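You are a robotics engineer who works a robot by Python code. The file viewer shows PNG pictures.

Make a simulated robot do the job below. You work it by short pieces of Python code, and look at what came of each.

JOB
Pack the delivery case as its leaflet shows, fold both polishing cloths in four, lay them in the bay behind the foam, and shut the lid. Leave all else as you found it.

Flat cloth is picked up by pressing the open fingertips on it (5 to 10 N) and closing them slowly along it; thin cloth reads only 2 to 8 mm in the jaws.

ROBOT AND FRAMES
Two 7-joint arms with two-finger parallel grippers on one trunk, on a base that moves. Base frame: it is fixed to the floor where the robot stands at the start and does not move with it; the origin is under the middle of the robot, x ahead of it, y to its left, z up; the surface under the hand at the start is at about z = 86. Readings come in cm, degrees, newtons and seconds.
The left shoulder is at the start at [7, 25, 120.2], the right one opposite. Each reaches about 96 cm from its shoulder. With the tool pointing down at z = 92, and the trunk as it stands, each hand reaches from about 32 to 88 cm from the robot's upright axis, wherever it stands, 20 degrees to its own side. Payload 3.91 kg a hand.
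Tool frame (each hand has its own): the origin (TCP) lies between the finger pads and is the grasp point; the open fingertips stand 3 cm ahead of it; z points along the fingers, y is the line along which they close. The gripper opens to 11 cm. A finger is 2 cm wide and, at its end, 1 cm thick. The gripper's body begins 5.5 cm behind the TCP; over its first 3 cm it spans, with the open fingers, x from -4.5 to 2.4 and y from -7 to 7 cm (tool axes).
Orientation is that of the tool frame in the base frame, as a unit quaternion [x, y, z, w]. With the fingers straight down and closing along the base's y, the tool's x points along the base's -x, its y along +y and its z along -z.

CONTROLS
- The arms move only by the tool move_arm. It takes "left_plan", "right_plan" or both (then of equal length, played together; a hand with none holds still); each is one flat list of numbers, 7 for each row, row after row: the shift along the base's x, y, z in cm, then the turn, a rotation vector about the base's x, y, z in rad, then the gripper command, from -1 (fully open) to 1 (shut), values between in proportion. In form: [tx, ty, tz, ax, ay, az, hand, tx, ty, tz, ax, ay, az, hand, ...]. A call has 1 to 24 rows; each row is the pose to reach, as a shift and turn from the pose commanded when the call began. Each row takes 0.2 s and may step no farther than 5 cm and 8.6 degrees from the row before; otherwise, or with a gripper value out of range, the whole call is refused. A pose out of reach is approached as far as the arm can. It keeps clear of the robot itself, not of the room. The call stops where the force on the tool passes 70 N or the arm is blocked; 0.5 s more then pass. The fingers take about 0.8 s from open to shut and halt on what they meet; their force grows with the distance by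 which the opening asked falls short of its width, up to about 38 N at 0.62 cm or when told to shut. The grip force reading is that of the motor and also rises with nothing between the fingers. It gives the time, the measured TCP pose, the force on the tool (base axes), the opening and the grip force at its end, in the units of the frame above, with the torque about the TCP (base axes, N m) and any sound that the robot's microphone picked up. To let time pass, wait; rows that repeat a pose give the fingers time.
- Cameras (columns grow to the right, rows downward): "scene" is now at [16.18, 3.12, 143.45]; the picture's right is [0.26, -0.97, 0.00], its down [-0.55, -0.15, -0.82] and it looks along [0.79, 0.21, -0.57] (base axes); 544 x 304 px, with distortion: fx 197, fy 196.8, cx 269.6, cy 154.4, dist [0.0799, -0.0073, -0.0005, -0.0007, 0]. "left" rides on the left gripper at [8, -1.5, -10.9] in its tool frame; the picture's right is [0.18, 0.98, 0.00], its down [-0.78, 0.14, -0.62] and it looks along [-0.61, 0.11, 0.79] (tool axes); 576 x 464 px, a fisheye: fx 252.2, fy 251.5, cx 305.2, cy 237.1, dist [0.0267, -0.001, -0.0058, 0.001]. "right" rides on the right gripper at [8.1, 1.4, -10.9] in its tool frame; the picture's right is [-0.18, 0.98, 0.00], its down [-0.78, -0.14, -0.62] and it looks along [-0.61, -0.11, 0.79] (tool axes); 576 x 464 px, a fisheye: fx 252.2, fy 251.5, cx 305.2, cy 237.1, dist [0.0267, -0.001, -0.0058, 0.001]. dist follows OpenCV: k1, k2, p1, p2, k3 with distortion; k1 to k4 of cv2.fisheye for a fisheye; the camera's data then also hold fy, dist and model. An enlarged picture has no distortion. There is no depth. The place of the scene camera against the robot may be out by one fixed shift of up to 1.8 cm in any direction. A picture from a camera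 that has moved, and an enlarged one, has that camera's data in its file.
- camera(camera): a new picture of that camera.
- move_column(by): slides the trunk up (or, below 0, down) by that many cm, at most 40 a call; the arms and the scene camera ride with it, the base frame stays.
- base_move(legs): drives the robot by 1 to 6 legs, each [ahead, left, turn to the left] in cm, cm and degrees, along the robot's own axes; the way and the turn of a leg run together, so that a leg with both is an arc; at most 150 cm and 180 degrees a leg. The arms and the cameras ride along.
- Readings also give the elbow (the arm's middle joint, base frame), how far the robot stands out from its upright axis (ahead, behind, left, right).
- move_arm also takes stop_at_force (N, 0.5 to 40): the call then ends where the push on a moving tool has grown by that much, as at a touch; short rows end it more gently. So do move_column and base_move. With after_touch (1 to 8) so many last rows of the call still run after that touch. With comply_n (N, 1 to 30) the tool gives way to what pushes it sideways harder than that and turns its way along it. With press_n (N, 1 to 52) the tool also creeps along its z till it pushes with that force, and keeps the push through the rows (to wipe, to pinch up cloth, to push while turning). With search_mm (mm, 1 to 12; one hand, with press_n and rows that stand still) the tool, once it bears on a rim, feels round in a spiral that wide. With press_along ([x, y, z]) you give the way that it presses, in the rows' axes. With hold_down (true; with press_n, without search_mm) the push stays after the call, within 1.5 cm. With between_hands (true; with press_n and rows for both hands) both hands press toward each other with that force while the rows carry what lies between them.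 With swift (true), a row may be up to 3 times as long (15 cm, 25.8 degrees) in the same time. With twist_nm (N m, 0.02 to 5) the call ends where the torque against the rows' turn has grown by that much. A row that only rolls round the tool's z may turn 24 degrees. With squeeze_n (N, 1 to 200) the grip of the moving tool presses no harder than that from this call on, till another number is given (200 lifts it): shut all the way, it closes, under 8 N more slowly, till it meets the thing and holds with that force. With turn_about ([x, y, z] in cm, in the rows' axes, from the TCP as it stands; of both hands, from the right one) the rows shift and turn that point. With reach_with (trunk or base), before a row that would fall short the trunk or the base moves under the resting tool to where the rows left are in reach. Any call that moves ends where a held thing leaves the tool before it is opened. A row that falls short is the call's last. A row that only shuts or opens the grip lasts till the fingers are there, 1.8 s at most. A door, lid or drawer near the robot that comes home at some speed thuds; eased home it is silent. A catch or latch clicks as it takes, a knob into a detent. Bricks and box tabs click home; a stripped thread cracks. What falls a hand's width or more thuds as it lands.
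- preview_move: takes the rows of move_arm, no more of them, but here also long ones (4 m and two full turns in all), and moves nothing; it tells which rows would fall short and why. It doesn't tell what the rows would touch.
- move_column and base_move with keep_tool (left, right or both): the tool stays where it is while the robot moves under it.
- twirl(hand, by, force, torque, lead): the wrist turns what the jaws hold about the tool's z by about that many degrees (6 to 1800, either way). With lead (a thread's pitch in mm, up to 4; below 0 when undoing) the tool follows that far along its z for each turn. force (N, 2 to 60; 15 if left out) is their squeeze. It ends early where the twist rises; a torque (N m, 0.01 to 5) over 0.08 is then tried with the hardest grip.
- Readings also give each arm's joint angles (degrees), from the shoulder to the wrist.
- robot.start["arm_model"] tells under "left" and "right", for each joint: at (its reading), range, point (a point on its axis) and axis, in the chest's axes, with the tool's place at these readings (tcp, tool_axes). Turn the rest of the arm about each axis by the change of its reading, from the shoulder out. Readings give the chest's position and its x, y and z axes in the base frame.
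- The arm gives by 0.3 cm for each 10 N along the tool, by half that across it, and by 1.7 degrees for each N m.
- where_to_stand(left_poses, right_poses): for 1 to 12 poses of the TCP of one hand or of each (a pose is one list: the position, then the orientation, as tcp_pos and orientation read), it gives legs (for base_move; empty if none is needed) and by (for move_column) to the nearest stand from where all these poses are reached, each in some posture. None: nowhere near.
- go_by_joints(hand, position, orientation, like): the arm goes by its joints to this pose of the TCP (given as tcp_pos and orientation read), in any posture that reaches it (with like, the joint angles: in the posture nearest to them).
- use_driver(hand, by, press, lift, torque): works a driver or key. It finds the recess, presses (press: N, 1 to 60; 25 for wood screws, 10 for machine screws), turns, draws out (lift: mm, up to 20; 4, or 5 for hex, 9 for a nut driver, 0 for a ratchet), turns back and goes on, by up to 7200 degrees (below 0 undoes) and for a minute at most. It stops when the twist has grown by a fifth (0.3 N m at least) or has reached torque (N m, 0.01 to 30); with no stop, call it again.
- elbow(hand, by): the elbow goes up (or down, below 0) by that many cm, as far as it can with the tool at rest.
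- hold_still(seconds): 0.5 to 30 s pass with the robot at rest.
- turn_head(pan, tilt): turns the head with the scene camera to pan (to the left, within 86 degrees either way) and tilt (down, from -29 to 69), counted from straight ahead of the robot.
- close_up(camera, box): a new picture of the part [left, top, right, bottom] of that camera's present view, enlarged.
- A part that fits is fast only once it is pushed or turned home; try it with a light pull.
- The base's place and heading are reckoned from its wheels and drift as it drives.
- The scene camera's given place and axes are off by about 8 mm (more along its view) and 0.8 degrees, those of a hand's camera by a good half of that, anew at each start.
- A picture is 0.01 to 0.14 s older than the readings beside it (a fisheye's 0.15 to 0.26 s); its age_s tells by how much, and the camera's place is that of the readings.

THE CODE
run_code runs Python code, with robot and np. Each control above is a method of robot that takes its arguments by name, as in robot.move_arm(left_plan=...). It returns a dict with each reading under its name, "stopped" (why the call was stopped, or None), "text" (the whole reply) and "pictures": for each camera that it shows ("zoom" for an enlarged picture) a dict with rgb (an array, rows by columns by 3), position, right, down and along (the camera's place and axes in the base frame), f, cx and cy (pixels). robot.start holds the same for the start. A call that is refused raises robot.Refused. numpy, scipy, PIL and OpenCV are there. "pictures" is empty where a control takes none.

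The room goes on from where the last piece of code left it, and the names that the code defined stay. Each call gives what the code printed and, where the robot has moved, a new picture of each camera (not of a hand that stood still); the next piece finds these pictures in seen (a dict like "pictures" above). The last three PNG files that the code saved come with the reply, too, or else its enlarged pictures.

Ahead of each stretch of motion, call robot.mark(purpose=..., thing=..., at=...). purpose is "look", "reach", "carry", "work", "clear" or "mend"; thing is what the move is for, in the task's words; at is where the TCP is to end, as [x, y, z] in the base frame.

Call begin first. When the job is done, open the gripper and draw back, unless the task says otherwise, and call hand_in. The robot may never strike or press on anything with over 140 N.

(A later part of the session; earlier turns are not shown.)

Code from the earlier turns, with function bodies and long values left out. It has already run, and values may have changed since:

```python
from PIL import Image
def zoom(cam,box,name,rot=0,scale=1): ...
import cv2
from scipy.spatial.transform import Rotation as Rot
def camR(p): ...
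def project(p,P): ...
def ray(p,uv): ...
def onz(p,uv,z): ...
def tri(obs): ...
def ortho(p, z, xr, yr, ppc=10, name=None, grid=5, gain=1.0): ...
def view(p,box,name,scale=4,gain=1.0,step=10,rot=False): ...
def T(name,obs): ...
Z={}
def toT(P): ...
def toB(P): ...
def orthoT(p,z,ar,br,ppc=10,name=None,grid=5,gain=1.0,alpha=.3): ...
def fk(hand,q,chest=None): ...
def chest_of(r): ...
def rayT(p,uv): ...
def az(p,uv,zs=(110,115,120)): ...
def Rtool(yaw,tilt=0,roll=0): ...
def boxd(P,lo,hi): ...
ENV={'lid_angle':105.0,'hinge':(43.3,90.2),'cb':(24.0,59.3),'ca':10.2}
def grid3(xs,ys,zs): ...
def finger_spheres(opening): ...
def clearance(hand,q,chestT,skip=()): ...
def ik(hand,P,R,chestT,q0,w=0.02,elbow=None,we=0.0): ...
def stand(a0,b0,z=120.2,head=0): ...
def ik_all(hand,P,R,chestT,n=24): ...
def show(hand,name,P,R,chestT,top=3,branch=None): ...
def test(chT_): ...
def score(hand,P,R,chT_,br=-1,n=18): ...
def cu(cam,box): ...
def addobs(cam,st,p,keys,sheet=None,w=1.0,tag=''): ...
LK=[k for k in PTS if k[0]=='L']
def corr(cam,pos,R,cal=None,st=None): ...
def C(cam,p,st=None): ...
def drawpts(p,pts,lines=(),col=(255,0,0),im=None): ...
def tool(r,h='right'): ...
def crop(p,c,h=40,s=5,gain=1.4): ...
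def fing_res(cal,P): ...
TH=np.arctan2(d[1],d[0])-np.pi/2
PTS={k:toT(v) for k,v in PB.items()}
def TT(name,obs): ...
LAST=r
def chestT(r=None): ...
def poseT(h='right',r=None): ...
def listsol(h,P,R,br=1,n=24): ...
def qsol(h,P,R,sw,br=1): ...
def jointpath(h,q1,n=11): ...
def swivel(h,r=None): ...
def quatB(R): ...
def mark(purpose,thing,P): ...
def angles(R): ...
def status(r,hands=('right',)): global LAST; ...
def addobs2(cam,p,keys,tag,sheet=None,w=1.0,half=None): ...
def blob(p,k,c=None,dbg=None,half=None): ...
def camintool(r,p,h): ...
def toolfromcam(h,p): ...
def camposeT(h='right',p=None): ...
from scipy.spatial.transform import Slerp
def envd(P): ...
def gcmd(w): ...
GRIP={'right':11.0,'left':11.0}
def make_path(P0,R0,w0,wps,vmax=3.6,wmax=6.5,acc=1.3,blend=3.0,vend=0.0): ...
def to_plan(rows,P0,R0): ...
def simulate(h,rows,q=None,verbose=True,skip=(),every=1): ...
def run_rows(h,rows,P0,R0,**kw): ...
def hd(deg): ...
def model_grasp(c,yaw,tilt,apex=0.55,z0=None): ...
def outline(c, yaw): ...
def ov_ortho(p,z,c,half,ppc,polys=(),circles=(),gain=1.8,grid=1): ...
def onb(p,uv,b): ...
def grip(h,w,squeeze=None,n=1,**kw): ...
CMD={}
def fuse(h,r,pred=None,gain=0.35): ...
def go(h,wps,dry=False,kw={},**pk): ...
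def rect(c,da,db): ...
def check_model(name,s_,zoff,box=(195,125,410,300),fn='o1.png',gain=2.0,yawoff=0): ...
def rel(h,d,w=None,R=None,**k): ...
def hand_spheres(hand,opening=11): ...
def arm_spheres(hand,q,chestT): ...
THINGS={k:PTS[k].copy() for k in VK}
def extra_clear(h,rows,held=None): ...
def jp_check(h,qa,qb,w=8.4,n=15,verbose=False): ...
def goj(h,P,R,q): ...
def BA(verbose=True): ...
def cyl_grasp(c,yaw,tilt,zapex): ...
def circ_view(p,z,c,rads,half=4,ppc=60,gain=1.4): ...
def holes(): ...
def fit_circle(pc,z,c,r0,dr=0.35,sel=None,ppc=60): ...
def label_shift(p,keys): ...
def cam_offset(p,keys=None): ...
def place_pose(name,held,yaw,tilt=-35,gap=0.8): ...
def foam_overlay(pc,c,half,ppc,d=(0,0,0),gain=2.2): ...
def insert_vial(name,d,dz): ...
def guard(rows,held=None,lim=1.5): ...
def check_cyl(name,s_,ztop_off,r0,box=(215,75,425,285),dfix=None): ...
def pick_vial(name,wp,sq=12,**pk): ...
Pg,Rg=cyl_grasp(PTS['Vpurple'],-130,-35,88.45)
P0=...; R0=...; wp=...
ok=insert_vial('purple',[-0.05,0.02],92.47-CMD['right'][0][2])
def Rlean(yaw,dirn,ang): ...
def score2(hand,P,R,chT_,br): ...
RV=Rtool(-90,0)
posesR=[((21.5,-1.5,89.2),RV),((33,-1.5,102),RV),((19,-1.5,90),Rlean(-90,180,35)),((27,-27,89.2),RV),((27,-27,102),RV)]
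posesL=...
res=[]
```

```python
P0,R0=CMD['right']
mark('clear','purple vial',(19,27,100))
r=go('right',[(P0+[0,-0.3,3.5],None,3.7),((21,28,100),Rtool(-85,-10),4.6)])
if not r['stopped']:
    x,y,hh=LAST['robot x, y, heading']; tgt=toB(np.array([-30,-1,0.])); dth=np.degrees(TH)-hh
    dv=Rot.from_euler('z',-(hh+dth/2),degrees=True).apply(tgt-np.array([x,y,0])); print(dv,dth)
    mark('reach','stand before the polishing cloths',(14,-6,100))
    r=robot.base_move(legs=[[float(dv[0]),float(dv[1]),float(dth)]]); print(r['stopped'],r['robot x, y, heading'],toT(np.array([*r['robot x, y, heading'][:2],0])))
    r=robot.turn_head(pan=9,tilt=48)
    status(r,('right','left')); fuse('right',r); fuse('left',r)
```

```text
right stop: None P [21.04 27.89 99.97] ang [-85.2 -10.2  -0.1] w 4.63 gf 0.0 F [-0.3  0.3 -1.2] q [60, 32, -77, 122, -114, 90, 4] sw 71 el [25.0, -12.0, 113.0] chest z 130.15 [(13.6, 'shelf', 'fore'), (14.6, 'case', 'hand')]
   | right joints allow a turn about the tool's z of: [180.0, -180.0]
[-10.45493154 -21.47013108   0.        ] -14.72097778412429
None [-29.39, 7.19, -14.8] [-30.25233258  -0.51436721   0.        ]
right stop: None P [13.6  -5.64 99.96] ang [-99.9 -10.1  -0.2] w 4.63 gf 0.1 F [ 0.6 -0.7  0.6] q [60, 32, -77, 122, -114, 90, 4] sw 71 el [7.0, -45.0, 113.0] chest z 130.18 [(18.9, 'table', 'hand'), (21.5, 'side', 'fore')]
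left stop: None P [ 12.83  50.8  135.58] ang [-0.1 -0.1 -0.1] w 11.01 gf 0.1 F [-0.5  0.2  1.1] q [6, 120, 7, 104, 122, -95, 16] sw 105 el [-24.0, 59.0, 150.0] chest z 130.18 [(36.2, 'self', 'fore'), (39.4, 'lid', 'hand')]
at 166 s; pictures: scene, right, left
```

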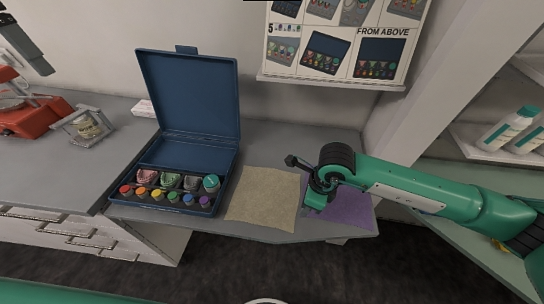

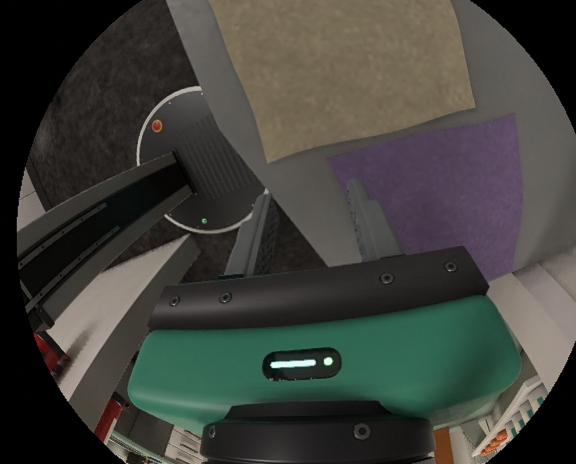

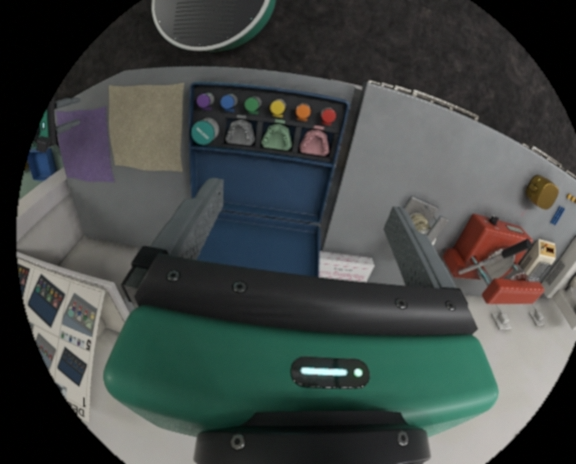

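```python
pl=cu('left',[185,80,345,165]); ps=cu('scene',[105,155,235,220])
for cam,p in(('left',pl),('scene',ps)):
    pc=C(cam,p); print(cam,{k:np.round((o[0]-PTS[k])[:2],2).tolist() for k in LK for o in [blob(pc,k)] if o is not None})
Image.fromarray(pl['rgb']).rotate(180).resize((1000,1000),Image.LANCZOS).save('z1.png')
def cloth_view(cam,box,ar,br,name,z=86.2,ppc=22,gain=1.2):
    p=cu(cam,box); orthoT(C(cam,p),z,ar,br,ppc,name,grid=2,gain=gain,alpha=.12); return p
a=orthoT(C('scene',cu('scene',[215,150,385,245])),86.2,(4,42),(-14,26),14,None,grid=2,gain=1.2,alpha=.12)
b=orthoT(C('right',seen['right']),86.2,(4,42),(-14,26),14,None,grid=2,gain=1.2,alpha=.12)
c=orthoT(C('left',cu('left',[55,70,200,190])),86.2,(4,42),(-14,26),14,None,grid=2,gain=1.2,alpha=.12)
Image.fromarray(np.hstack([a,b,c])).save('o1.png')
p=cu('right',[240,110,370,200]); Image.fromarray(p['rgb']).save('z2.png')
```

```text
left {'Lpink': [-0.0, 0.36], 'Llgreen': [-0.0, 0.37], 'Lgrey': [0.0, 0.36]}
scene {'Lpink': [0.04, 0.44], 'Llgreen': [0.04, 0.44], 'Lgrey': [0.04, 0.44]}
at 166 s; pictures: z1.png, o1.png, z2.png
```

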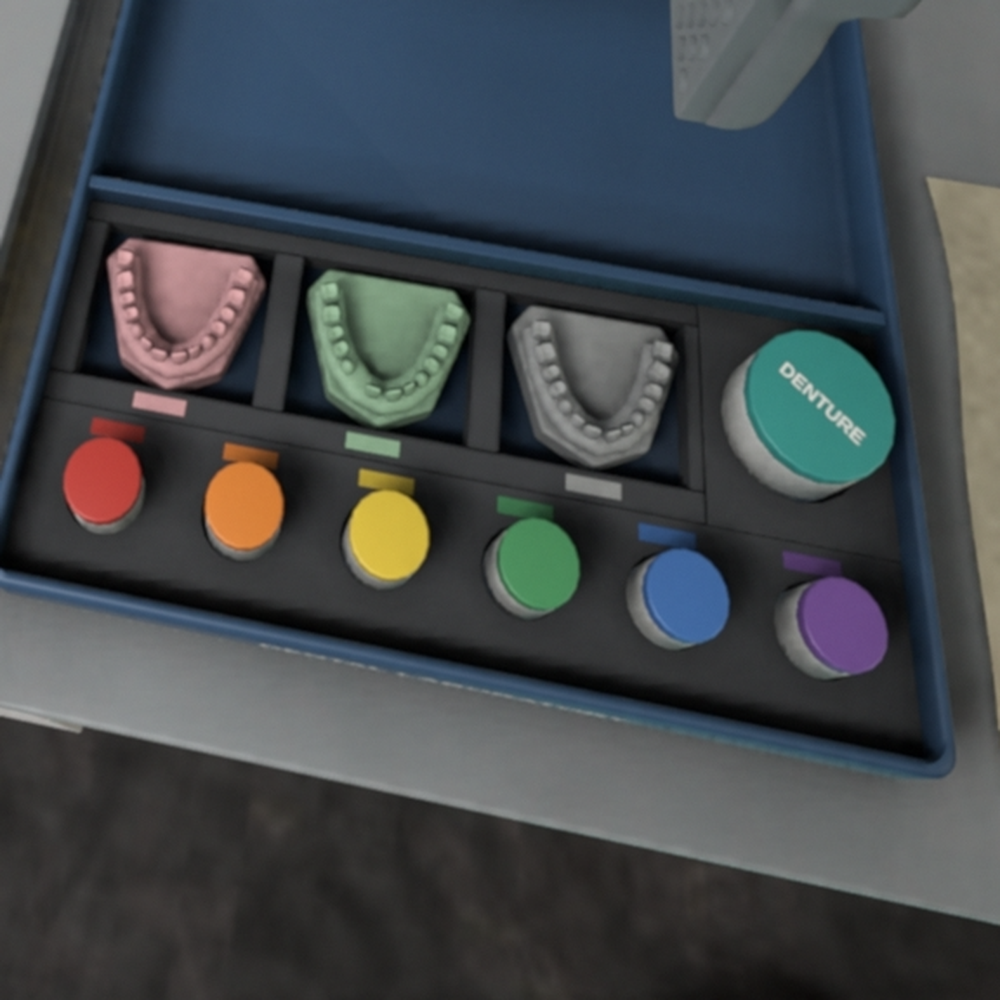

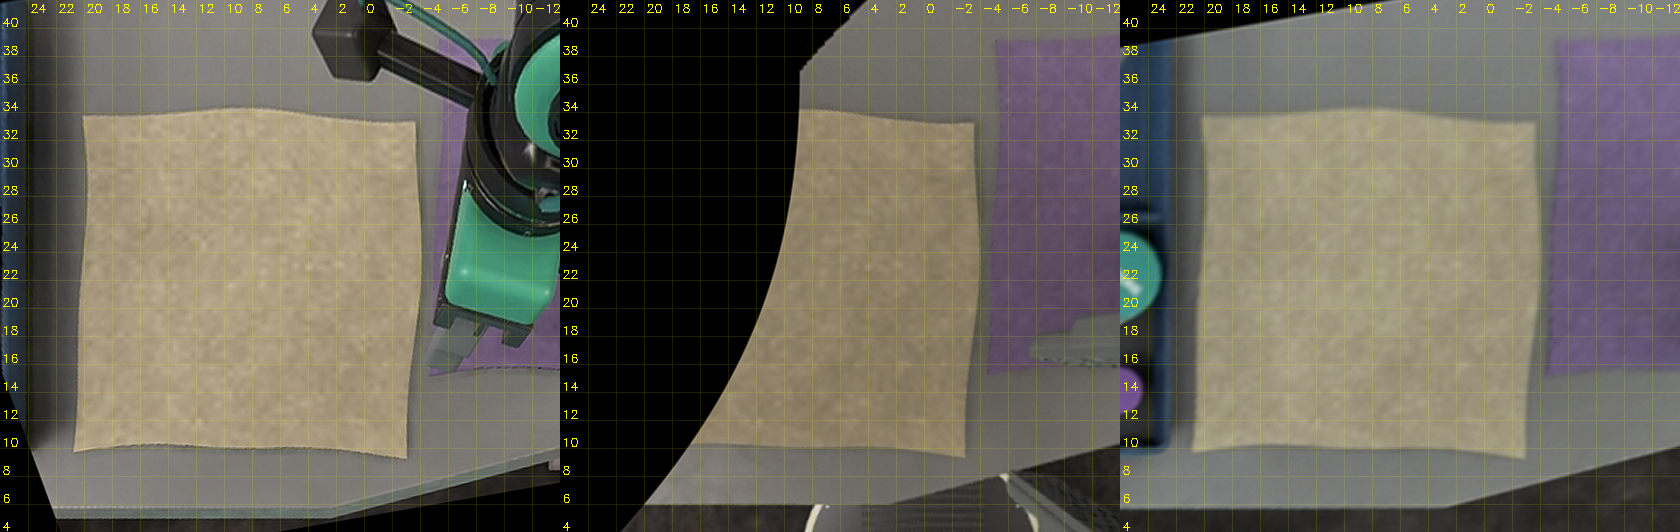

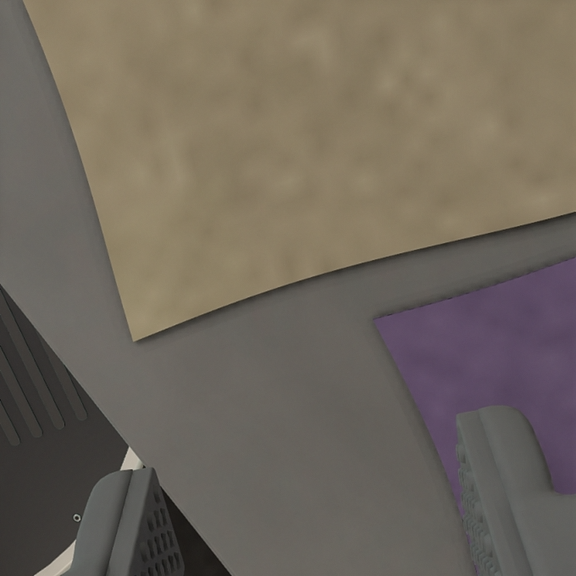

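```python
for k in PTS: PTS[k]=PTS[k]+np.array([0.02,0.4,0])
ENV.update(cb=(24.2,59.6)); THINGS.clear()
def resample(rows,P0,R0,w0,n):
    Ps=np.array([P0]+[x[0] for x in rows]); Rs=Rot.from_matrix([R0]+[x[1] for x in rows]); Ws=[w0]+[x[2] for x in rows]
    t=np.arange(len(Ps)); sl=Slerp(t,Rs); out=[]
    for s_ in np.linspace(0,t[-1],n+1)[1:]:
        out.append((np.array([np.interp(s_,t,Ps[:,j]) for j in range(3)]),sl(min(s_,t[-1])).as_matrix(),float(np.interp(s_,t,Ws))))
    return out
def paths2(wr,wl,**pk):
    a=make_path(*CMD['right'],GRIP['right'],wr,**pk); b=make_path(*CMD['left'],GRIP['left'],wl,**pk); n=max(len(a),len(b))
    if len(a)<n: a=resample(a,*CMD['right'],GRIP['right'],n)
    if len(b)<n: b=resample(b,*CMD['left'],GRIP['left'],n)
    return a,b
def sim2(a,b):
    qr=simulate('right',a); ql=simulate('left',b)
    qr=np.array(LAST['right_joint angles']); ql=np.array(LAST['left_joint angles']); worst=(99,0)
    for i,(x,y) in enumerate(zip(a,b)):
        qr,_=ik('right',x[0],x[1],chestT(),qr,w=0.3); ql,_=ik('left',y[0],y[1],chestT(),ql,w=0.3)
        C1,r1,_=arm_spheres('right',qr,chestT()); C2,r2,_=arm_spheres('left',ql,chestT())
        d=(np.linalg.norm(C1[:,None]-C2[None],axis=2)-r1[:,None]-r2[None]).min(); worst=min(worst,(round(float(d),1),i))
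    print('  hands apart',worst,'elbows',np.round(fk('right',qr,chestT())[2][3]),np.round(fk('left',ql,chestT())[2][3]))
    k=int(np.ceil(len(a)/24))
    print('  ',robot.preview_move(right_plan=to_plan(a[::-1][::k][::-1],*CMD['right']),left_plan=to_plan(b[::-1][::k][::-1],*CMD['left']))['text'][:400])
def run2(a,b,**kw):
    Pr,Rr=CMD['right']; Pl,Rl=CMD['left']; ea,eb=a[-1],b[-1]
    while a:
        n=len(a) if len(a)<=24 else int(np.ceil(len(a)/np.ceil(len(a)/24)))
        r=robot.move_arm(right_plan=to_plan(a[:n],Pr,Rr),left_plan=to_plan(b[:n],Pl,Rl),**kw)
        Pr,Rr,GRIP['right']=a[n-1]; Pl,Rl,GRIP['left']=b[n-1]; a,b=a[n:],b[n:]
        if r['stopped']: break
    status(r,('right','left')); plain=not r['stopped'] and 'press_n' not in kw
    fuse('right',r,ea[:2] if plain else None); fuse('left',r,eb[:2] if plain else None); return r
RV=Rtool(-91,0); W0=5.0
PR=np.array([21.5,-1.0,89.7]); PL=np.array([21.9,18.4,89.7])
a,b=paths2([(PR+[-0.5,-1,4],RV,W0),(PR,RV,W0)],[((19,28,112),Rtool(-70,0),W0),(PL+[0,0.5,7],RV,W0),(PL,RV,W0)],vmax=4.2,wmax=7.5)
sim2(a,b); extra_clear('left',b)
```

```text
sim 19 rows; end q [61, 18, -85, 94, -118, 87, -13] limit margin 24 [(9.2, 'table', 'hand', 18), (17.3, 'side', 'fore', 11), (18.0, 'case', 'hand', 18), (19.4, 'shelf', 'hand', 11)]
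  row 14 ik err 2.52 [-65. 146.  35. 114.  96. -42. -23.]
  row 15 ik err 4.81 [-65. 146.  32. 115.  93. -36. -23.]
  row 16 ik err 6.43 [-65. 146.  29. 115.  92. -32. -22.]
  row 17 ik err 7.48 [-65. 146.  28. 115.  91. -30. -21.]
  row 18 ik err 7.88 [-65. 146.  27. 115.  90. -29. -21.]
sim 19 rows; end q [-65, 146, 27, 115, 90, -29, -21] limit margin 1 [(9.9, 'case', 'hand', 18), (14.1, 'table', 'hand', 18), (18.9, 'lid', 'hand', 14), (19.0, 'shelf', 'hand', 13)]
  hands apart (7.5, 14) elbows [ 11. -36. 111.] [  8.  46. 143.]
   left hand would fall short: row 15, 16, 17, 18, 19 (row 15: joint 1, 2 at its end (1 is at the shoulder); short by 2.0 cm and 2.0 degrees; another posture of the arm reaches the last pose; with reach_with the robot looks for a place from which the rows are in reach)
  fingers/things [(0.7, 'f:table', 18), (4.6, 'f:case', 18), (16.9, 'f:lid', 17), (23.5, 'f:shelf', 12), (34.4, 'f:ltable', 7)]
at 166 s; pictures: scene
```

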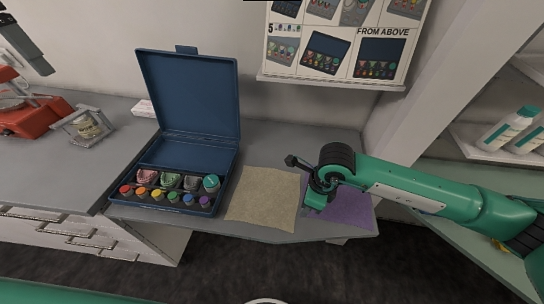

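```python
listsol('left',PL+[0,0,4],RV,br=-1,n=24)
qe=qsol('left',PL+[0,0,6],RV,75,br=-1); print(np.round(qe))
jp_check('left',np.array(LAST['left_joint angles']),qe,w=11,verbose=True,n=11)
```

```text
45.0 [32, 30, -40, 108, 45, -111, -44] m 4 el [-3.0, 43.0, 101.0] [(9.0, 'case', 'fore'), (10.8, 'table', 'fore'), (15.1, 'ltable', 'fore')]
60.0 [42, 38, -55, 108, 55, -101, -36] m 14 el [-0.0, 48.0, 107.0] [(9.9, 'case', 'hand'), (13.3, 'table', 'hand'), (14.9, 'ltable', 'fore')]
75.0 [56, 43, -73, 108, 64, -90, -30] m 25 el [3.0, 50.0, 113.0] [(9.9, 'case', 'hand'), (13.3, 'table', 'hand'), (17.0, 'lid', 'hand')]
90.0 [72, 44, -94, 108, 72, -79, -25] m 36 el [6.0, 51.0, 121.0] [(10.0, 'case', 'hand'), (13.3, 'table', 'hand'), (17.0, 'lid', 'hand')]
105.0 [87, 41, -114, 108, 79, -67, -22] m 33 el [8.0, 49.0, 128.0] [(10.0, 'case', 'hand'), (13.4, 'table', 'hand'), (17.0, 'lid', 'hand')]
120.0 [100, 35, -131, 108, 87, -54, -20] m 16 el [10.0, 46.0, 135.0] [(10.0, 'case', 'hand'), (13.4, 'table', 'hand'), (17.0, 'lid', 'hand')]
135.0 [109, 26, -145, 108, 95, -42, -20] m 2 el [12.0, 41.0, 140.0] [(10.0, 'case', 'hand'), (13.4, 'table', 'hand'), (17.0, 'lid', 'hand')]
[ 58.  43. -73. 109.  66. -92. -29.]
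0.0 [ 12.4  50.7 135.8] [-0. -0.  0.] el [-23.  59. 150.]
0.1 [ 11.9  54.  130.4] [-2.2 -0.4 -2.7] el [-24.  62. 145.]
0.2 [ 11.9  55.5 124.4] [-6.  -1.  -5.4] el [-24.  63. 140.]
0.3 [ 12.5  55.  118.3] [-11.6  -1.4  -7.9] el [-23.  64. 135.]
0.4 [ 13.7  52.8 112.5] [-19.   -1.3 -10. ] el [-21.  64. 130.]
0.5 [ 15.3  49.1 107.3] [-28.2  -0.7 -11.4] el [-18.  64. 125.]
0.6 [ 17.1  44.2 103.1] [-38.8   0.4 -11.7] el [-14.  62. 121.]
0.7 [18.8 38.3 99.8] [-50.7   1.6 -10.7] el [-10.  60. 118.]
0.8 [20.3 31.8 97.6] [-63.5   2.4  -8.2] el [ -6.  58. 116.]
0.9 [21.4 25.2 96.4] [-77.    2.   -4.5] el [ -1.  54. 115.]
1.0 [22.  18.6 95.8] [-91.   -0.1   0.2] el [  3.  50. 114.]
  min z 95.8 [(11.2, 'case', 'hand', np.float64(0.9)), (15.3, 'table', 'hand', np.float64(1.0)), (16.6, 'lid', 'hand', np.float64(0.9))]
  fingers/things [(2.7, 'f:case', 9), (6.8, 'f:table', 10), (14.4, 'f:ltable', 5), (14.8, 'f:lid', 9), (23.3, 'f:shelf', 10)]
at 166 s; pictures: none, as the robot has not moved
```

```python
Pm=PL+[0,0,9.5]; qe=qsol('left',Pm,RV,80,br=-1)
mark('reach','beige polishing cloth',PL)
r=goj('left',Pm,RV,qe)
if not r['stopped']:
    a,b=paths2([(PR+[-0.5,-1,4],RV,W0),(PR,RV,W0)],[(PL+[0,0,3],RV,W0),(PL,RV,W0)],vmax=3)
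    r=run2(a,b)
```

```text
left stop: None P [21.9  18.43 99.18] ang [-90.8   0.3  -0. ] w 11.01 gf 0.1 F [-0.4  0.4  0.8] q [65, 45, -77, 112, 72, -91, -26] sw 79 el [4.0, 51.0, 118.0] chest z 130.24 [(15.3, 'case', 'hand'), (18.2, 'shelf', 'hand')]
right stop: None P [21.44 -1.02 89.71] ang [-91.1   0.   -0.2] w 5.03 gf 0.1 F [-0.3  0.4  0.4] q [61, 19, -86, 95, -118, 87, -13] sw 73 el [10.0, -37.0, 112.0] chest z 130.24 [(9.5, 'table', 'hand'), (17.6, 'side', 'fore')]
left stop: None P [21.87 18.39 89.63] ang [-91.   -0.2  -0.1] w 4.98 gf 0.0 F [-0.3 -1.6  0.6] q [58, 42, -81, 105, 63, -84, -28] sw 80 el [3.0, 50.0, 114.0] chest z 130.24 [(6.6, 'case', 'hand'), (9.3, 'table', 'hand')]
   | left joints allow a turn about the tool's z of: [150.0, -230.0]
   | right joints allow a turn about the tool's z of: [220.0, -160.0]
at 172 s; pictures: scene, right, left
```

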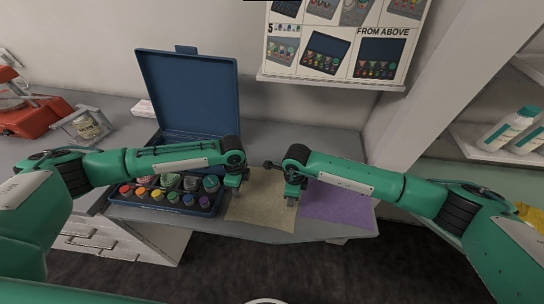

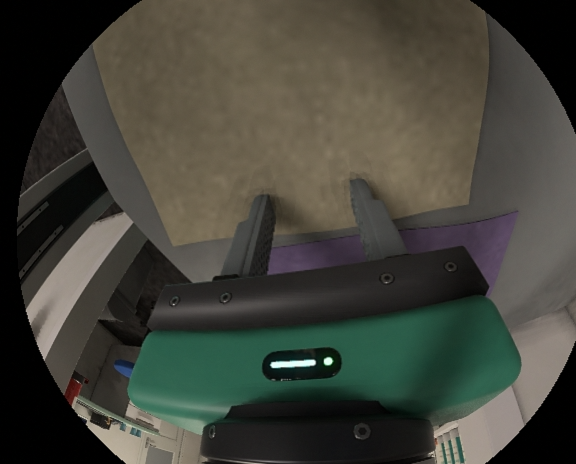

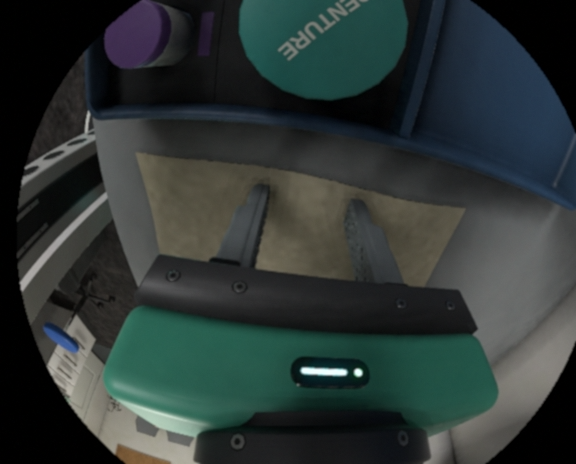

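```python
def pinch(hands,w0,f=7,npress=5,nclose=9,**kw):
    ws=[w0]*npress+list(np.linspace(w0,0,nclose+1)[1:])+[0]
    plan=[float(v) for w in ws for v in [0,0,0,0,0,0,gcmd(w)]]
    r=robot.move_arm(**{h+'_plan':plan for h in hands},press_n=f,**kw)
    status(r,hands)
    for h in hands: GRIP[h]=0; fuse(h,r)
    return r
mark('work','beige polishing cloth',PR+[0,0,-0.6])
r=pinch(('right','left'),W0,squeeze_n=200)
zoom('scene',[215,150,325,240],'z1.png',0,2)
```

```text
right stop: None P [21.56 -1.12 89.08] ang [-91.2   0.1   0.2] w 0.22 gf 37.8 F [0.4 0.5 8. ] q [60, 18, -86, 95, -119, 87, -13] sw 73 el [10.0, -36.0, 111.0] chest z 130.19 [(8.7, 'table', 'hand'), (17.7, 'side', 'fore')]
left stop: None P [21.86 18.41 89.23] ang [-90.8   0.1   0.2] w 0.21 gf 37.7 F [-0.  -0.6  5.7] q [57, 42, -81, 105, 63, -83, -29] sw 80 el [3.0, 50.0, 114.0] chest z 130.19 [(6.2, 'case', 'hand'), (8.8, 'table', 'hand')]
   | left joints allow a turn about the tool's z of: [150.0, -230.0]
   | right joints allow a turn about the tool's z of: [220.0, -160.0]
at 177 s; pictures: scene, right, left, z1.png
```

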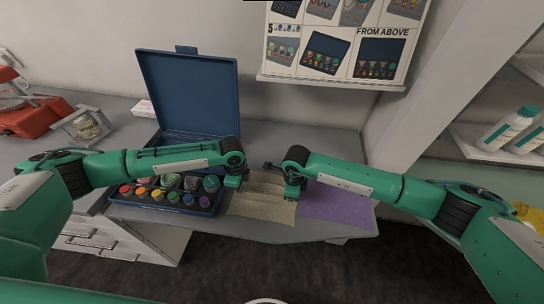

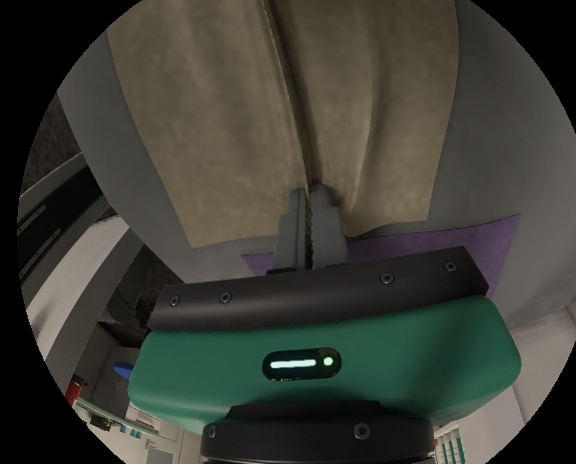

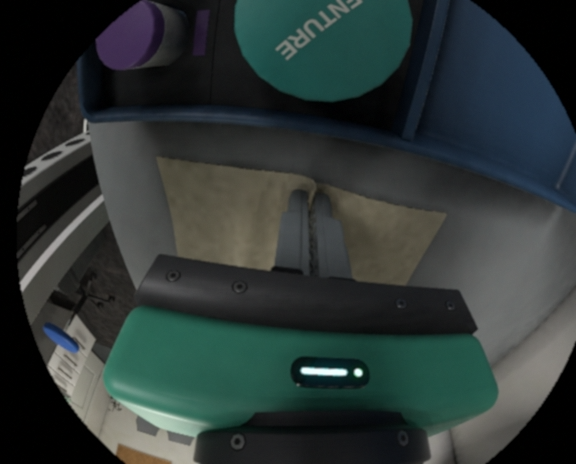

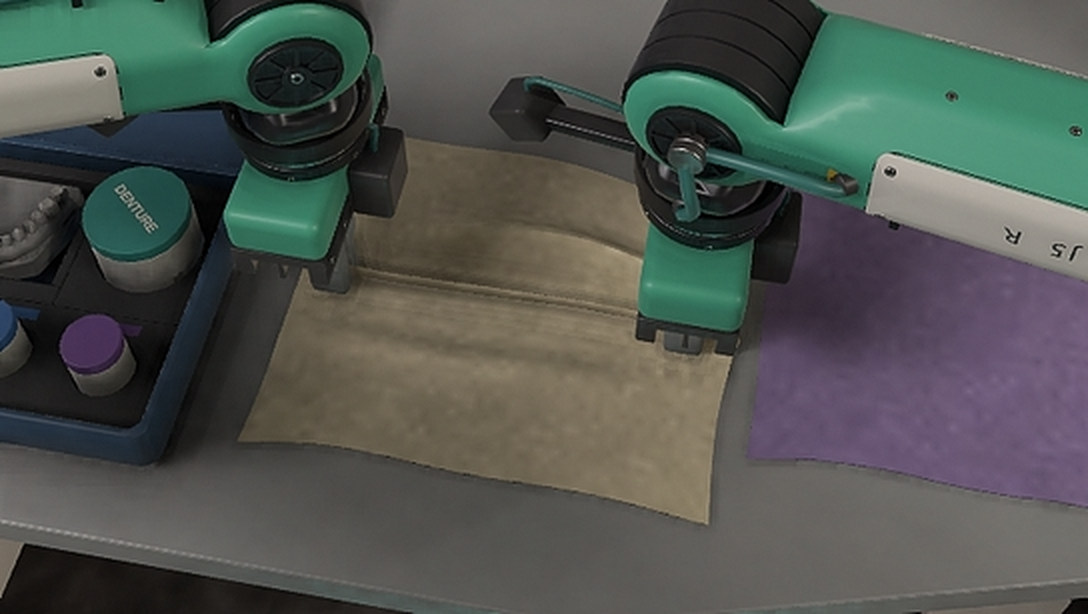

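```python
a=orthoT(C('scene',cu('scene',[215,150,325,240])),86.15,(6,38),(-7,25),18,None,grid=2,gain=1.2,alpha=.12)
b=orthoT(C('right',seen['right']),86.15,(6,38),(-7,25),18,None,grid=2,gain=1.3,alpha=.12)
c=orthoT(C('left',seen['left']),86.15,(6,38),(-7,25),18,None,grid=2,gain=1.5,alpha=.12)
Image.fromarray(np.hstack([a,b,c])).save('o1.png')
p1=cu('right',[255,140,375,260]); p2=cu('left',[255,140,375,260])
Image.fromarray(np.clip(np.hstack([p1['rgb'],p2['rgb']])*1.4,0,255).astype(np.uint8)).save('z1.png')
```

```text
at 177 s; pictures: o1.png, z1.png
```

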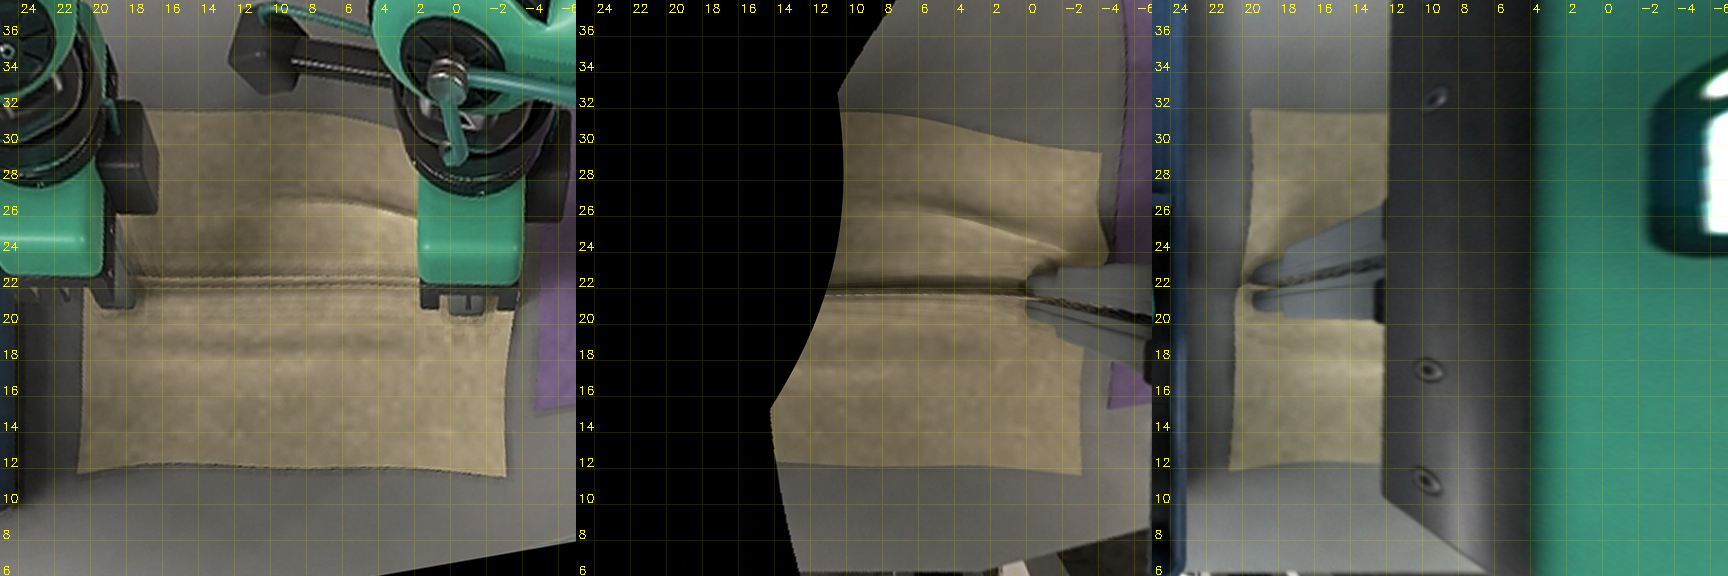

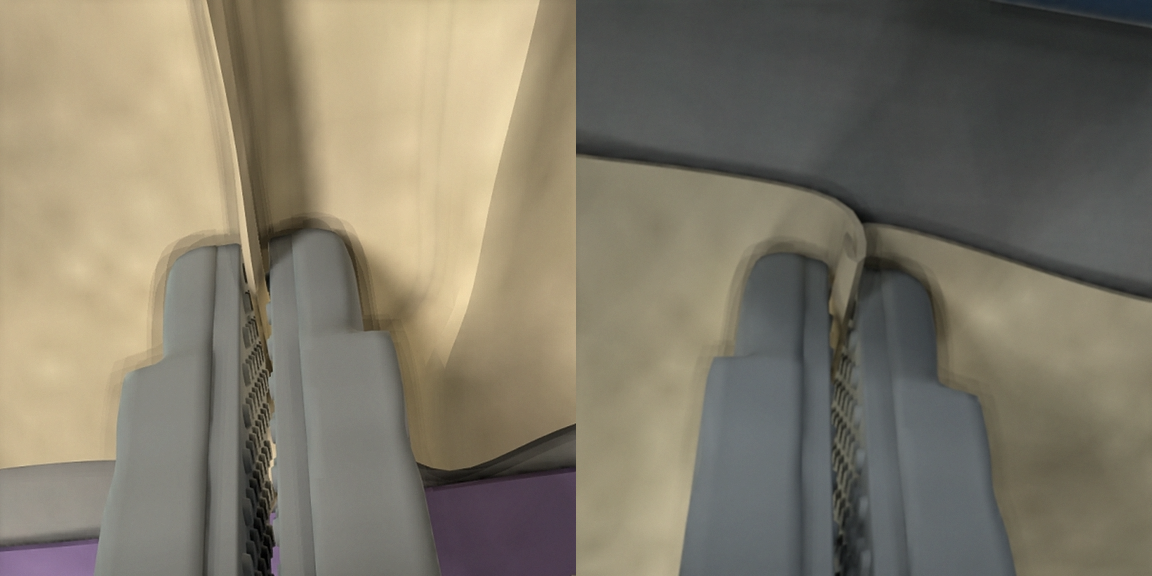

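```python
def both(dlist,R=None,w=0,**pk):
    (Pr,Rr),(Pl,Rl)=CMD['right'],CMD['left']
    return paths2([(Pr+np.array(d,float),R,w) for d in dlist],[(Pl+np.array(d,float),R,w) for d in dlist],**pk)
a,b=both([(0.5,0,6),(4,0,12),(10,0,13)],vmax=2.2,acc=0.7)
sim2(a,b)
mark('work','beige polishing cloth',a[-1][0])
r=run2(a,b)
zoom('scene',[215,120,335,230],'z1.png',0,2)
```

```text
sim 13 rows; end q [72, 15, -78, 83, -108, 95, -23] limit margin 20 [(8.0, 'shelf', 'hand', 12), (9.0, 'table', 'hand', 0), (12.5, 'side', 'fore', 12), (17.9, 'case', 'hand', 0)]
sim 13 rows; end q [70, 37, -75, 93, 74, -93, -38] limit margin 22 [(6.3, 'case', 'hand', 0), (8.1, 'shelf', 'hand', 12), (9.1, 'table', 'hand', 0), (10.0, 'lid', 'hand', 12)]
  hands apart (4.4, 0) elbows [ 14. -34. 119.] [  8.  47. 120.]
   every row is in reach
right stop: None P [ 31.47  -1.13 101.87] ang [-91.3   0.2   0. ] w 0.22 gf 37.9 F [0.6 0.4 0.8] q [73, 15, -79, 84, -108, 94, -23] sw 74 el [14.0, -34.0, 119.0] chest z 130.11 [(8.3, 'shelf', 'hand'), (12.4, 'side', 'fore')]
left stop: None P [ 31.95  18.27 101.73] ang [-91.1  -0.3   0. ] w 0.21 gf 37.5 F [ 0.2 -2.   0.5] q [70, 37, -75, 94, 74, -94, -37] sw 77 el [8.0, 47.0, 119.0] chest z 130.11 [(8.3, 'shelf', 'hand'), (10.3, 'lid', 'hand')]
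   | left joints allow a turn about the tool's z of: [130.0, -220.0]
   | right joints allow a turn about the tool's z of: [210.0, -150.0]
at 181 s; pictures: scene, right, left, z1.png
```

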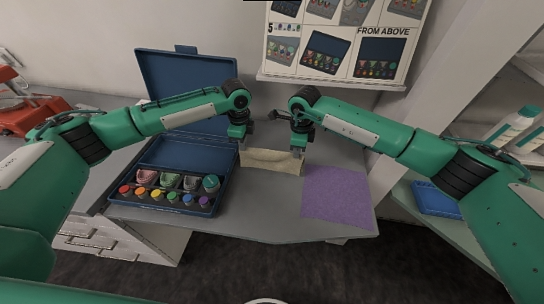

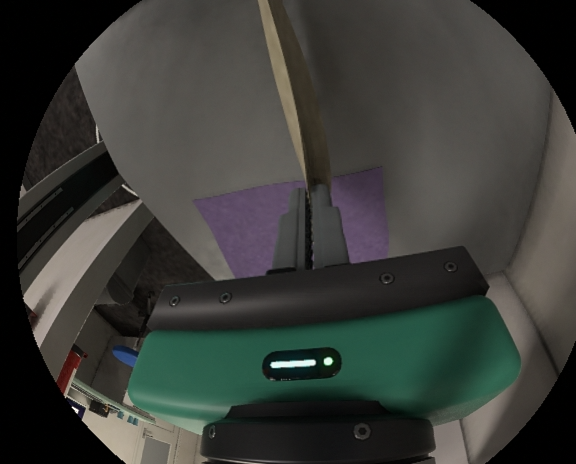

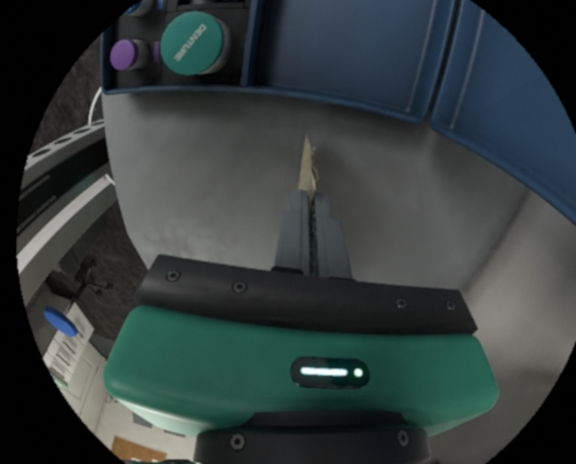

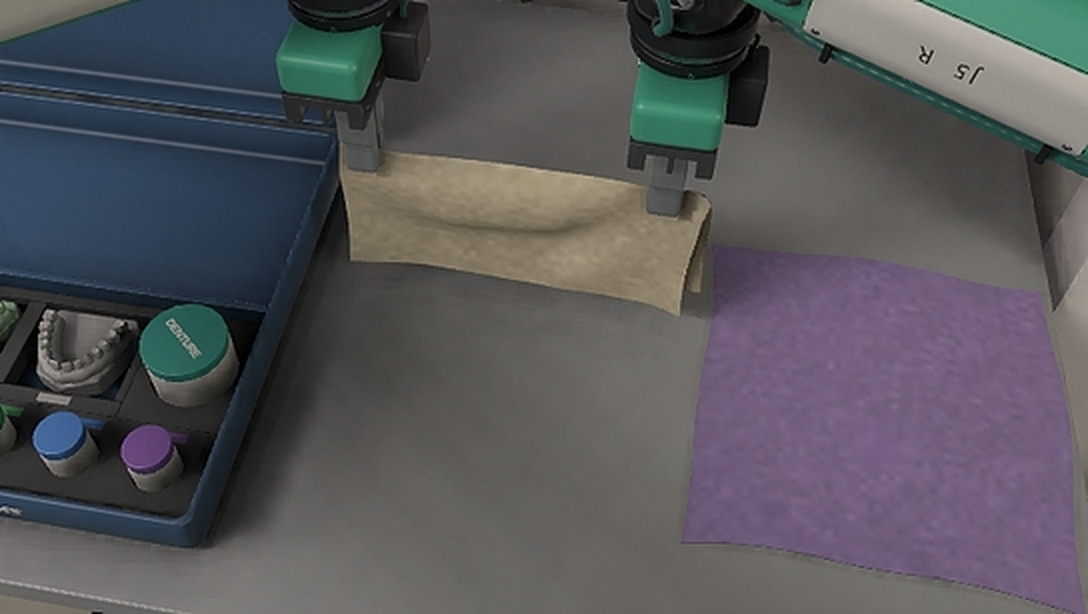

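```python
def vert_view(pc,plane,val,ur,zr,ppc=25,gain=1.2,grid=2):
    """plane 'a': horizontal axis b (left = +b); plane 'b': horizontal axis a (right = +a)"""
    zs=zr[1]-(np.arange(int((zr[1]-zr[0])*ppc))+.5)/ppc; n=int((ur[1]-ur[0])*ppc)
    us=ur[1]-(np.arange(n)+.5)/ppc if plane=='a' else ur[0]+(np.arange(n)+.5)/ppc
    Zg,U=np.meshgrid(zs,us,indexing='ij'); V=np.full_like(U,val)
    uv=np.nan_to_num(project(pc,toB(np.stack([V,U,Zg] if plane=='a' else [U,V,Zg],-1))),nan=-10).astype(np.float32)
    im=np.clip(cv2.remap(np.ascontiguousarray(pc['rgb']),uv[...,0],uv[...,1],cv2.INTER_CUBIC)*float(gain),0,255).astype(np.uint8); ov=im.copy()
    T_=[]
    for z in np.arange(np.ceil(zr[0]/grid)*grid,zr[1],grid):
        y=int((zr[1]-z)*ppc); cv2.line(ov,(0,y),(n,y),(255,255,0),1); T_.append(('%g'%z,(2,y-2)))
    for u in np.arange(np.ceil(ur[0]/grid)*grid,ur[1],grid):
        x=int(((ur[1]-u) if plane=='a' else (u-ur[0]))*ppc); cv2.line(ov,(x,0),(x,im.shape[0]),(255,255,0),1); T_.append(('%g'%u,(x+2,12)))
    im=cv2.addWeighted(ov,.15,im,.85,0)
    for t,o in T_: cv2.putText(im,t,o,0,.4,(255,255,0),1)
    return im
pc=C('scene',cu('scene',[225,130,315,185]))
Image.fromarray(vert_view(pc,'a',31.6,(-8,25),(84,104),32)).save('o1.png')
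```

```text
at 181 s; pictures: o1.png
```

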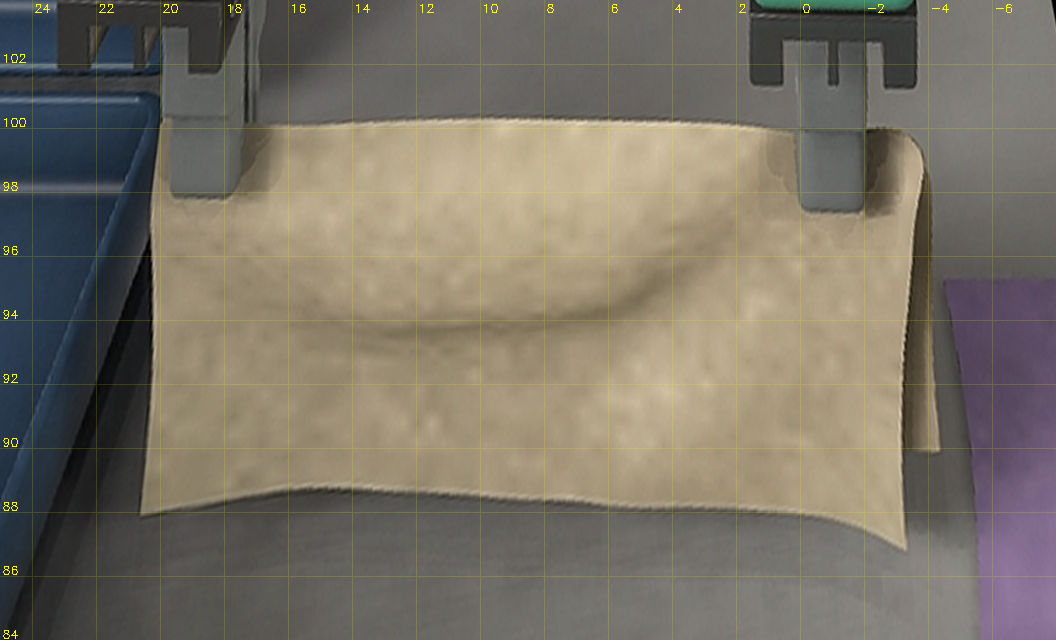

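```python
def tip_of(P,R): return P+3*R[:,2]
def lay_rows(h,dirn,hang,ztab,travel_after,zend,lean,n=16,pre=None,w=0):
    """lay a hanging cloth: the tip goes toward heading dirn while it sinks"""
    P0,R0=CMD[h]; t0=tip_of(P0,R0); d=hd(dirn); ztouch=ztab+hang
    pre=max(t0[2]-ztouch,0)*1.0 if pre is None else pre
    key_s=[0,pre,pre+0.25*travel_after,pre+0.92*travel_after,pre+travel_after]
    key_z=[t0[2],ztouch,ztouch-0.17*hang,zend+0.25,zend]
    ax=np.cross([0,0,1.],d); rows=[]
    for i in range(1,n+1):
        u=i/n; u=0.35*u+0.65*(3*u*u-2*u**3); s_=u*key_s[-1]
        R=Rot.from_rotvec(ax*np.radians(lean*min(1,u*1.15))).as_matrix()@R0
        t=t0+d*s_; t[2]=np.interp(s_,key_s,key_z); rows.append((t-3*R[:,2],R,w))
    return rows
a=lay_rows('right',181,10.5,86,11.3,87.5,40); b=lay_rows('left',181,10.5,86,11.3,87.5,40)
print(np.round([tip_of(*x[:2])[[0,2]] for x in a],1).tolist())
sim2(a,b); extra_clear('left',b,0.2)
```

```text
[[31.1, 98.6], [30.5, 98.0], [29.8, 97.3], [28.9, 96.4], [27.9, 95.8], [26.9, 95.1], [25.8, 94.3], [24.6, 93.3], [23.5, 92.2], [22.4, 91.2], [21.3, 90.2], [20.3, 89.3], [19.5, 88.5], [18.7, 87.8], [18.1, 87.6], [17.7, 87.5]]
sim 16 rows; end q [65, 19, -110, 116, -163, 90, 21] limit margin 1 [(4.6, 'table', 'hand', 15), (9.0, 'shelf', 'hand', 0), (12.7, 'side', 'fore', 0), (17.2, 'case', 'hand', 14)]
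sim 16 rows; end q [45, 50, -89, 128, 6, -78, -3] limit margin 16 [(4.0, 'case', 'hand', 13), (4.6, 'table', 'hand', 15), (9.0, 'shelf', 'hand', 0), (10.4, 'lid', 'hand', 0)]
  hands apart (4.4, 0) elbows [ 12. -37. 113.] [ -3.  54. 111.]
   every row is in reach
  fingers/things [(1.0, 'f:table', 15), (4.9, 'f:case', 13), (12.6, 'f:lid', 0), (16.4, 'f:shelf', 0), (31.8, 'f:wall', 0)]
at 181 s; pictures: scene
```

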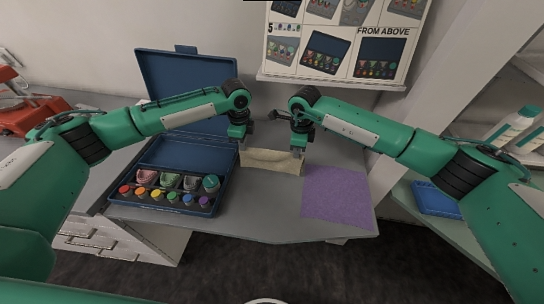

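```python
a=lay_rows('right',181,10.5,86,11.3,87.3,35); b=lay_rows('left',181,10.5,86,11.3,87.3,35)
mark('work','beige polishing cloth',a[-1][0])
r=run2(a,b)
zoom('scene',[215,140,335,240],'z1.png',0,2)
```

```text
right stop: None P [15.84 -1.48 89.64] ang [-91.3  -1.7  34.9] w 0.24 gf 38.0 F [-1.8  0.9  0.2] q [58, 21, -100, 116, -161, 90, 11] sw 76 el [8.0, -38.0, 110.0] chest z 129.93 [(5.0, 'table', 'hand'), (17.6, 'case', 'hand')]
left stop: None P [16.31 17.96 89.59] ang [-91.4  -1.2  34.9] w 0.21 gf 37.7 F [-0.3 -1.1 -0.5] q [48, 49, -89, 127, 14, -78, -5] sw 81 el [-3.0, 53.0, 111.0] chest z 129.93 [(4.3, 'case', 'hand'), (5.0, 'table', 'hand')]
   | left joints allow a turn about the tool's z of: [210.0, -260.0]
   | right joints allow a turn about the tool's z of: [160.0, -230.0]
at 184 s; pictures: scene, right, left, z1.png
```

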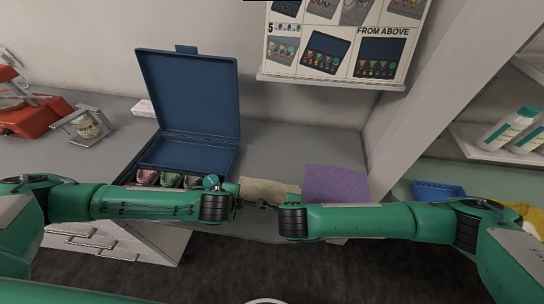

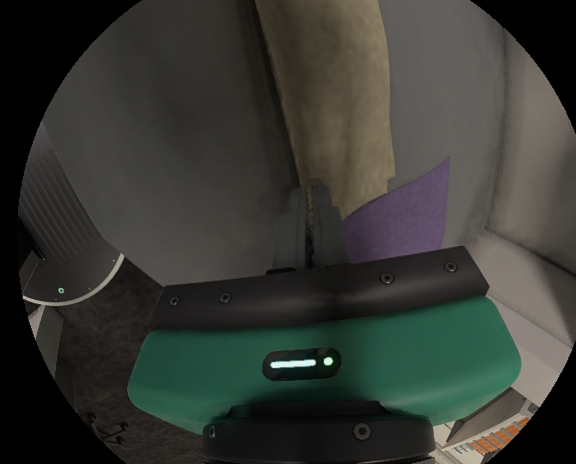

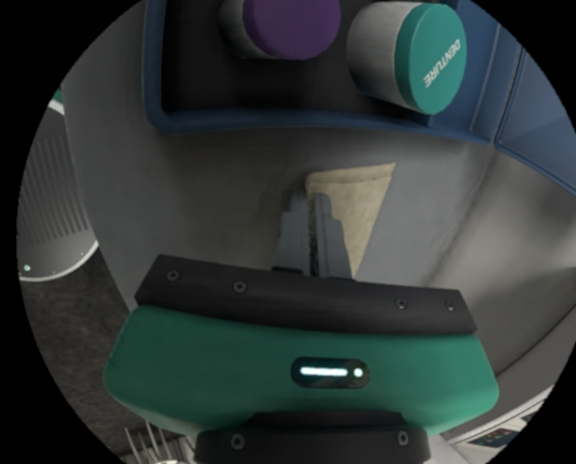

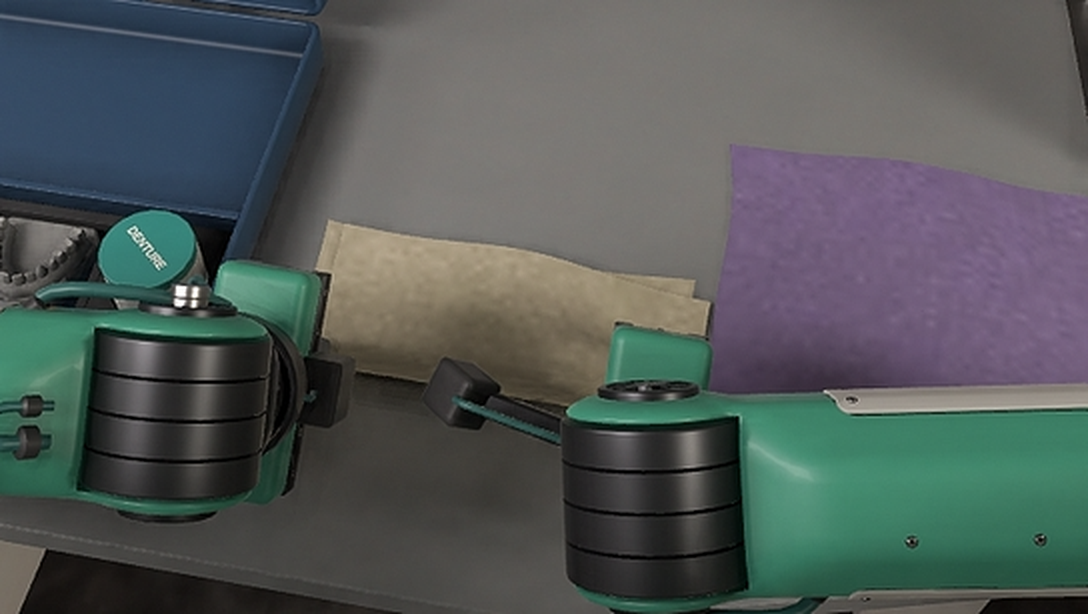

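```python
def release_rows(h,dirn,w=2.0,back=3.0):
    P,R=CMD[h]; up=R[:,1]*np.sign(R[2,1]); rows=[]
    for f in (0.4,0.8,1.0): rows.append((P+up*f*(w-0.2)/2*0.8,R,0.2+f*(w-0.2)))
    P1=rows[-1][0]; d=-R[:,2]+hd(dirn)*0.35; d/=np.linalg.norm(d)
    for f in (0.2,0.55,1.0): rows.append((P1+d*back*f,R,w))
    return rows
ra=release_rows('right',181); rb=release_rows('left',181)
RS=Rtool(-1,0)
a2=make_path(*ra[-1],[(ra[-1][0]+[0,-2,5],None,3),((24,-24,97),Rtool(-91,0),5)],vmax=3.5,acc=2)
b2=make_path(*rb[-1],[(rb[-1][0]+[0,0,4],None,3),((22.3,9,99),RS,6)],vmax=3.5,acc=2,wmax=7.5)
n=max(len(a2),len(b2)); a2=resample(a2,*ra[-1],n); b2=resample(b2,*rb[-1],n)
a,b=ra+a2,rb+b2; sim2(a,b); extra_clear('left',b)
```

```text
sim 22 rows; end q [69, 49, -84, 107, -106, 85, -31] limit margin 3 [(5.3, 'table', 'hand', 0), (7.7, 'side', 'hand', 21), (15.2, 'self', 'hand', 8), (15.6, 'shelf', 'hand', 21)]
sim 22 rows; end q [46, 23, -53, 106, 53, -113, 61] limit margin 2 [(4.2, 'case', 'hand', 0), (5.3, 'table', 'hand', 0), (15.6, 'self', 'hand', 7), (16.7, 'ltable', 'fore', 0)]
  hands apart (4.5, 0) elbows [  3. -54. 120.] [  5.  39. 105.]
   every row is in reach
  fingers/things [(0.7, 'f:table', 2), (4.9, 'f:case', 0), (22.5, 'f:lid', 17), (25.4, 'f:shelf', 21), (37.5, 'f:side', 21)]
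at 184 s; pictures: scene
```

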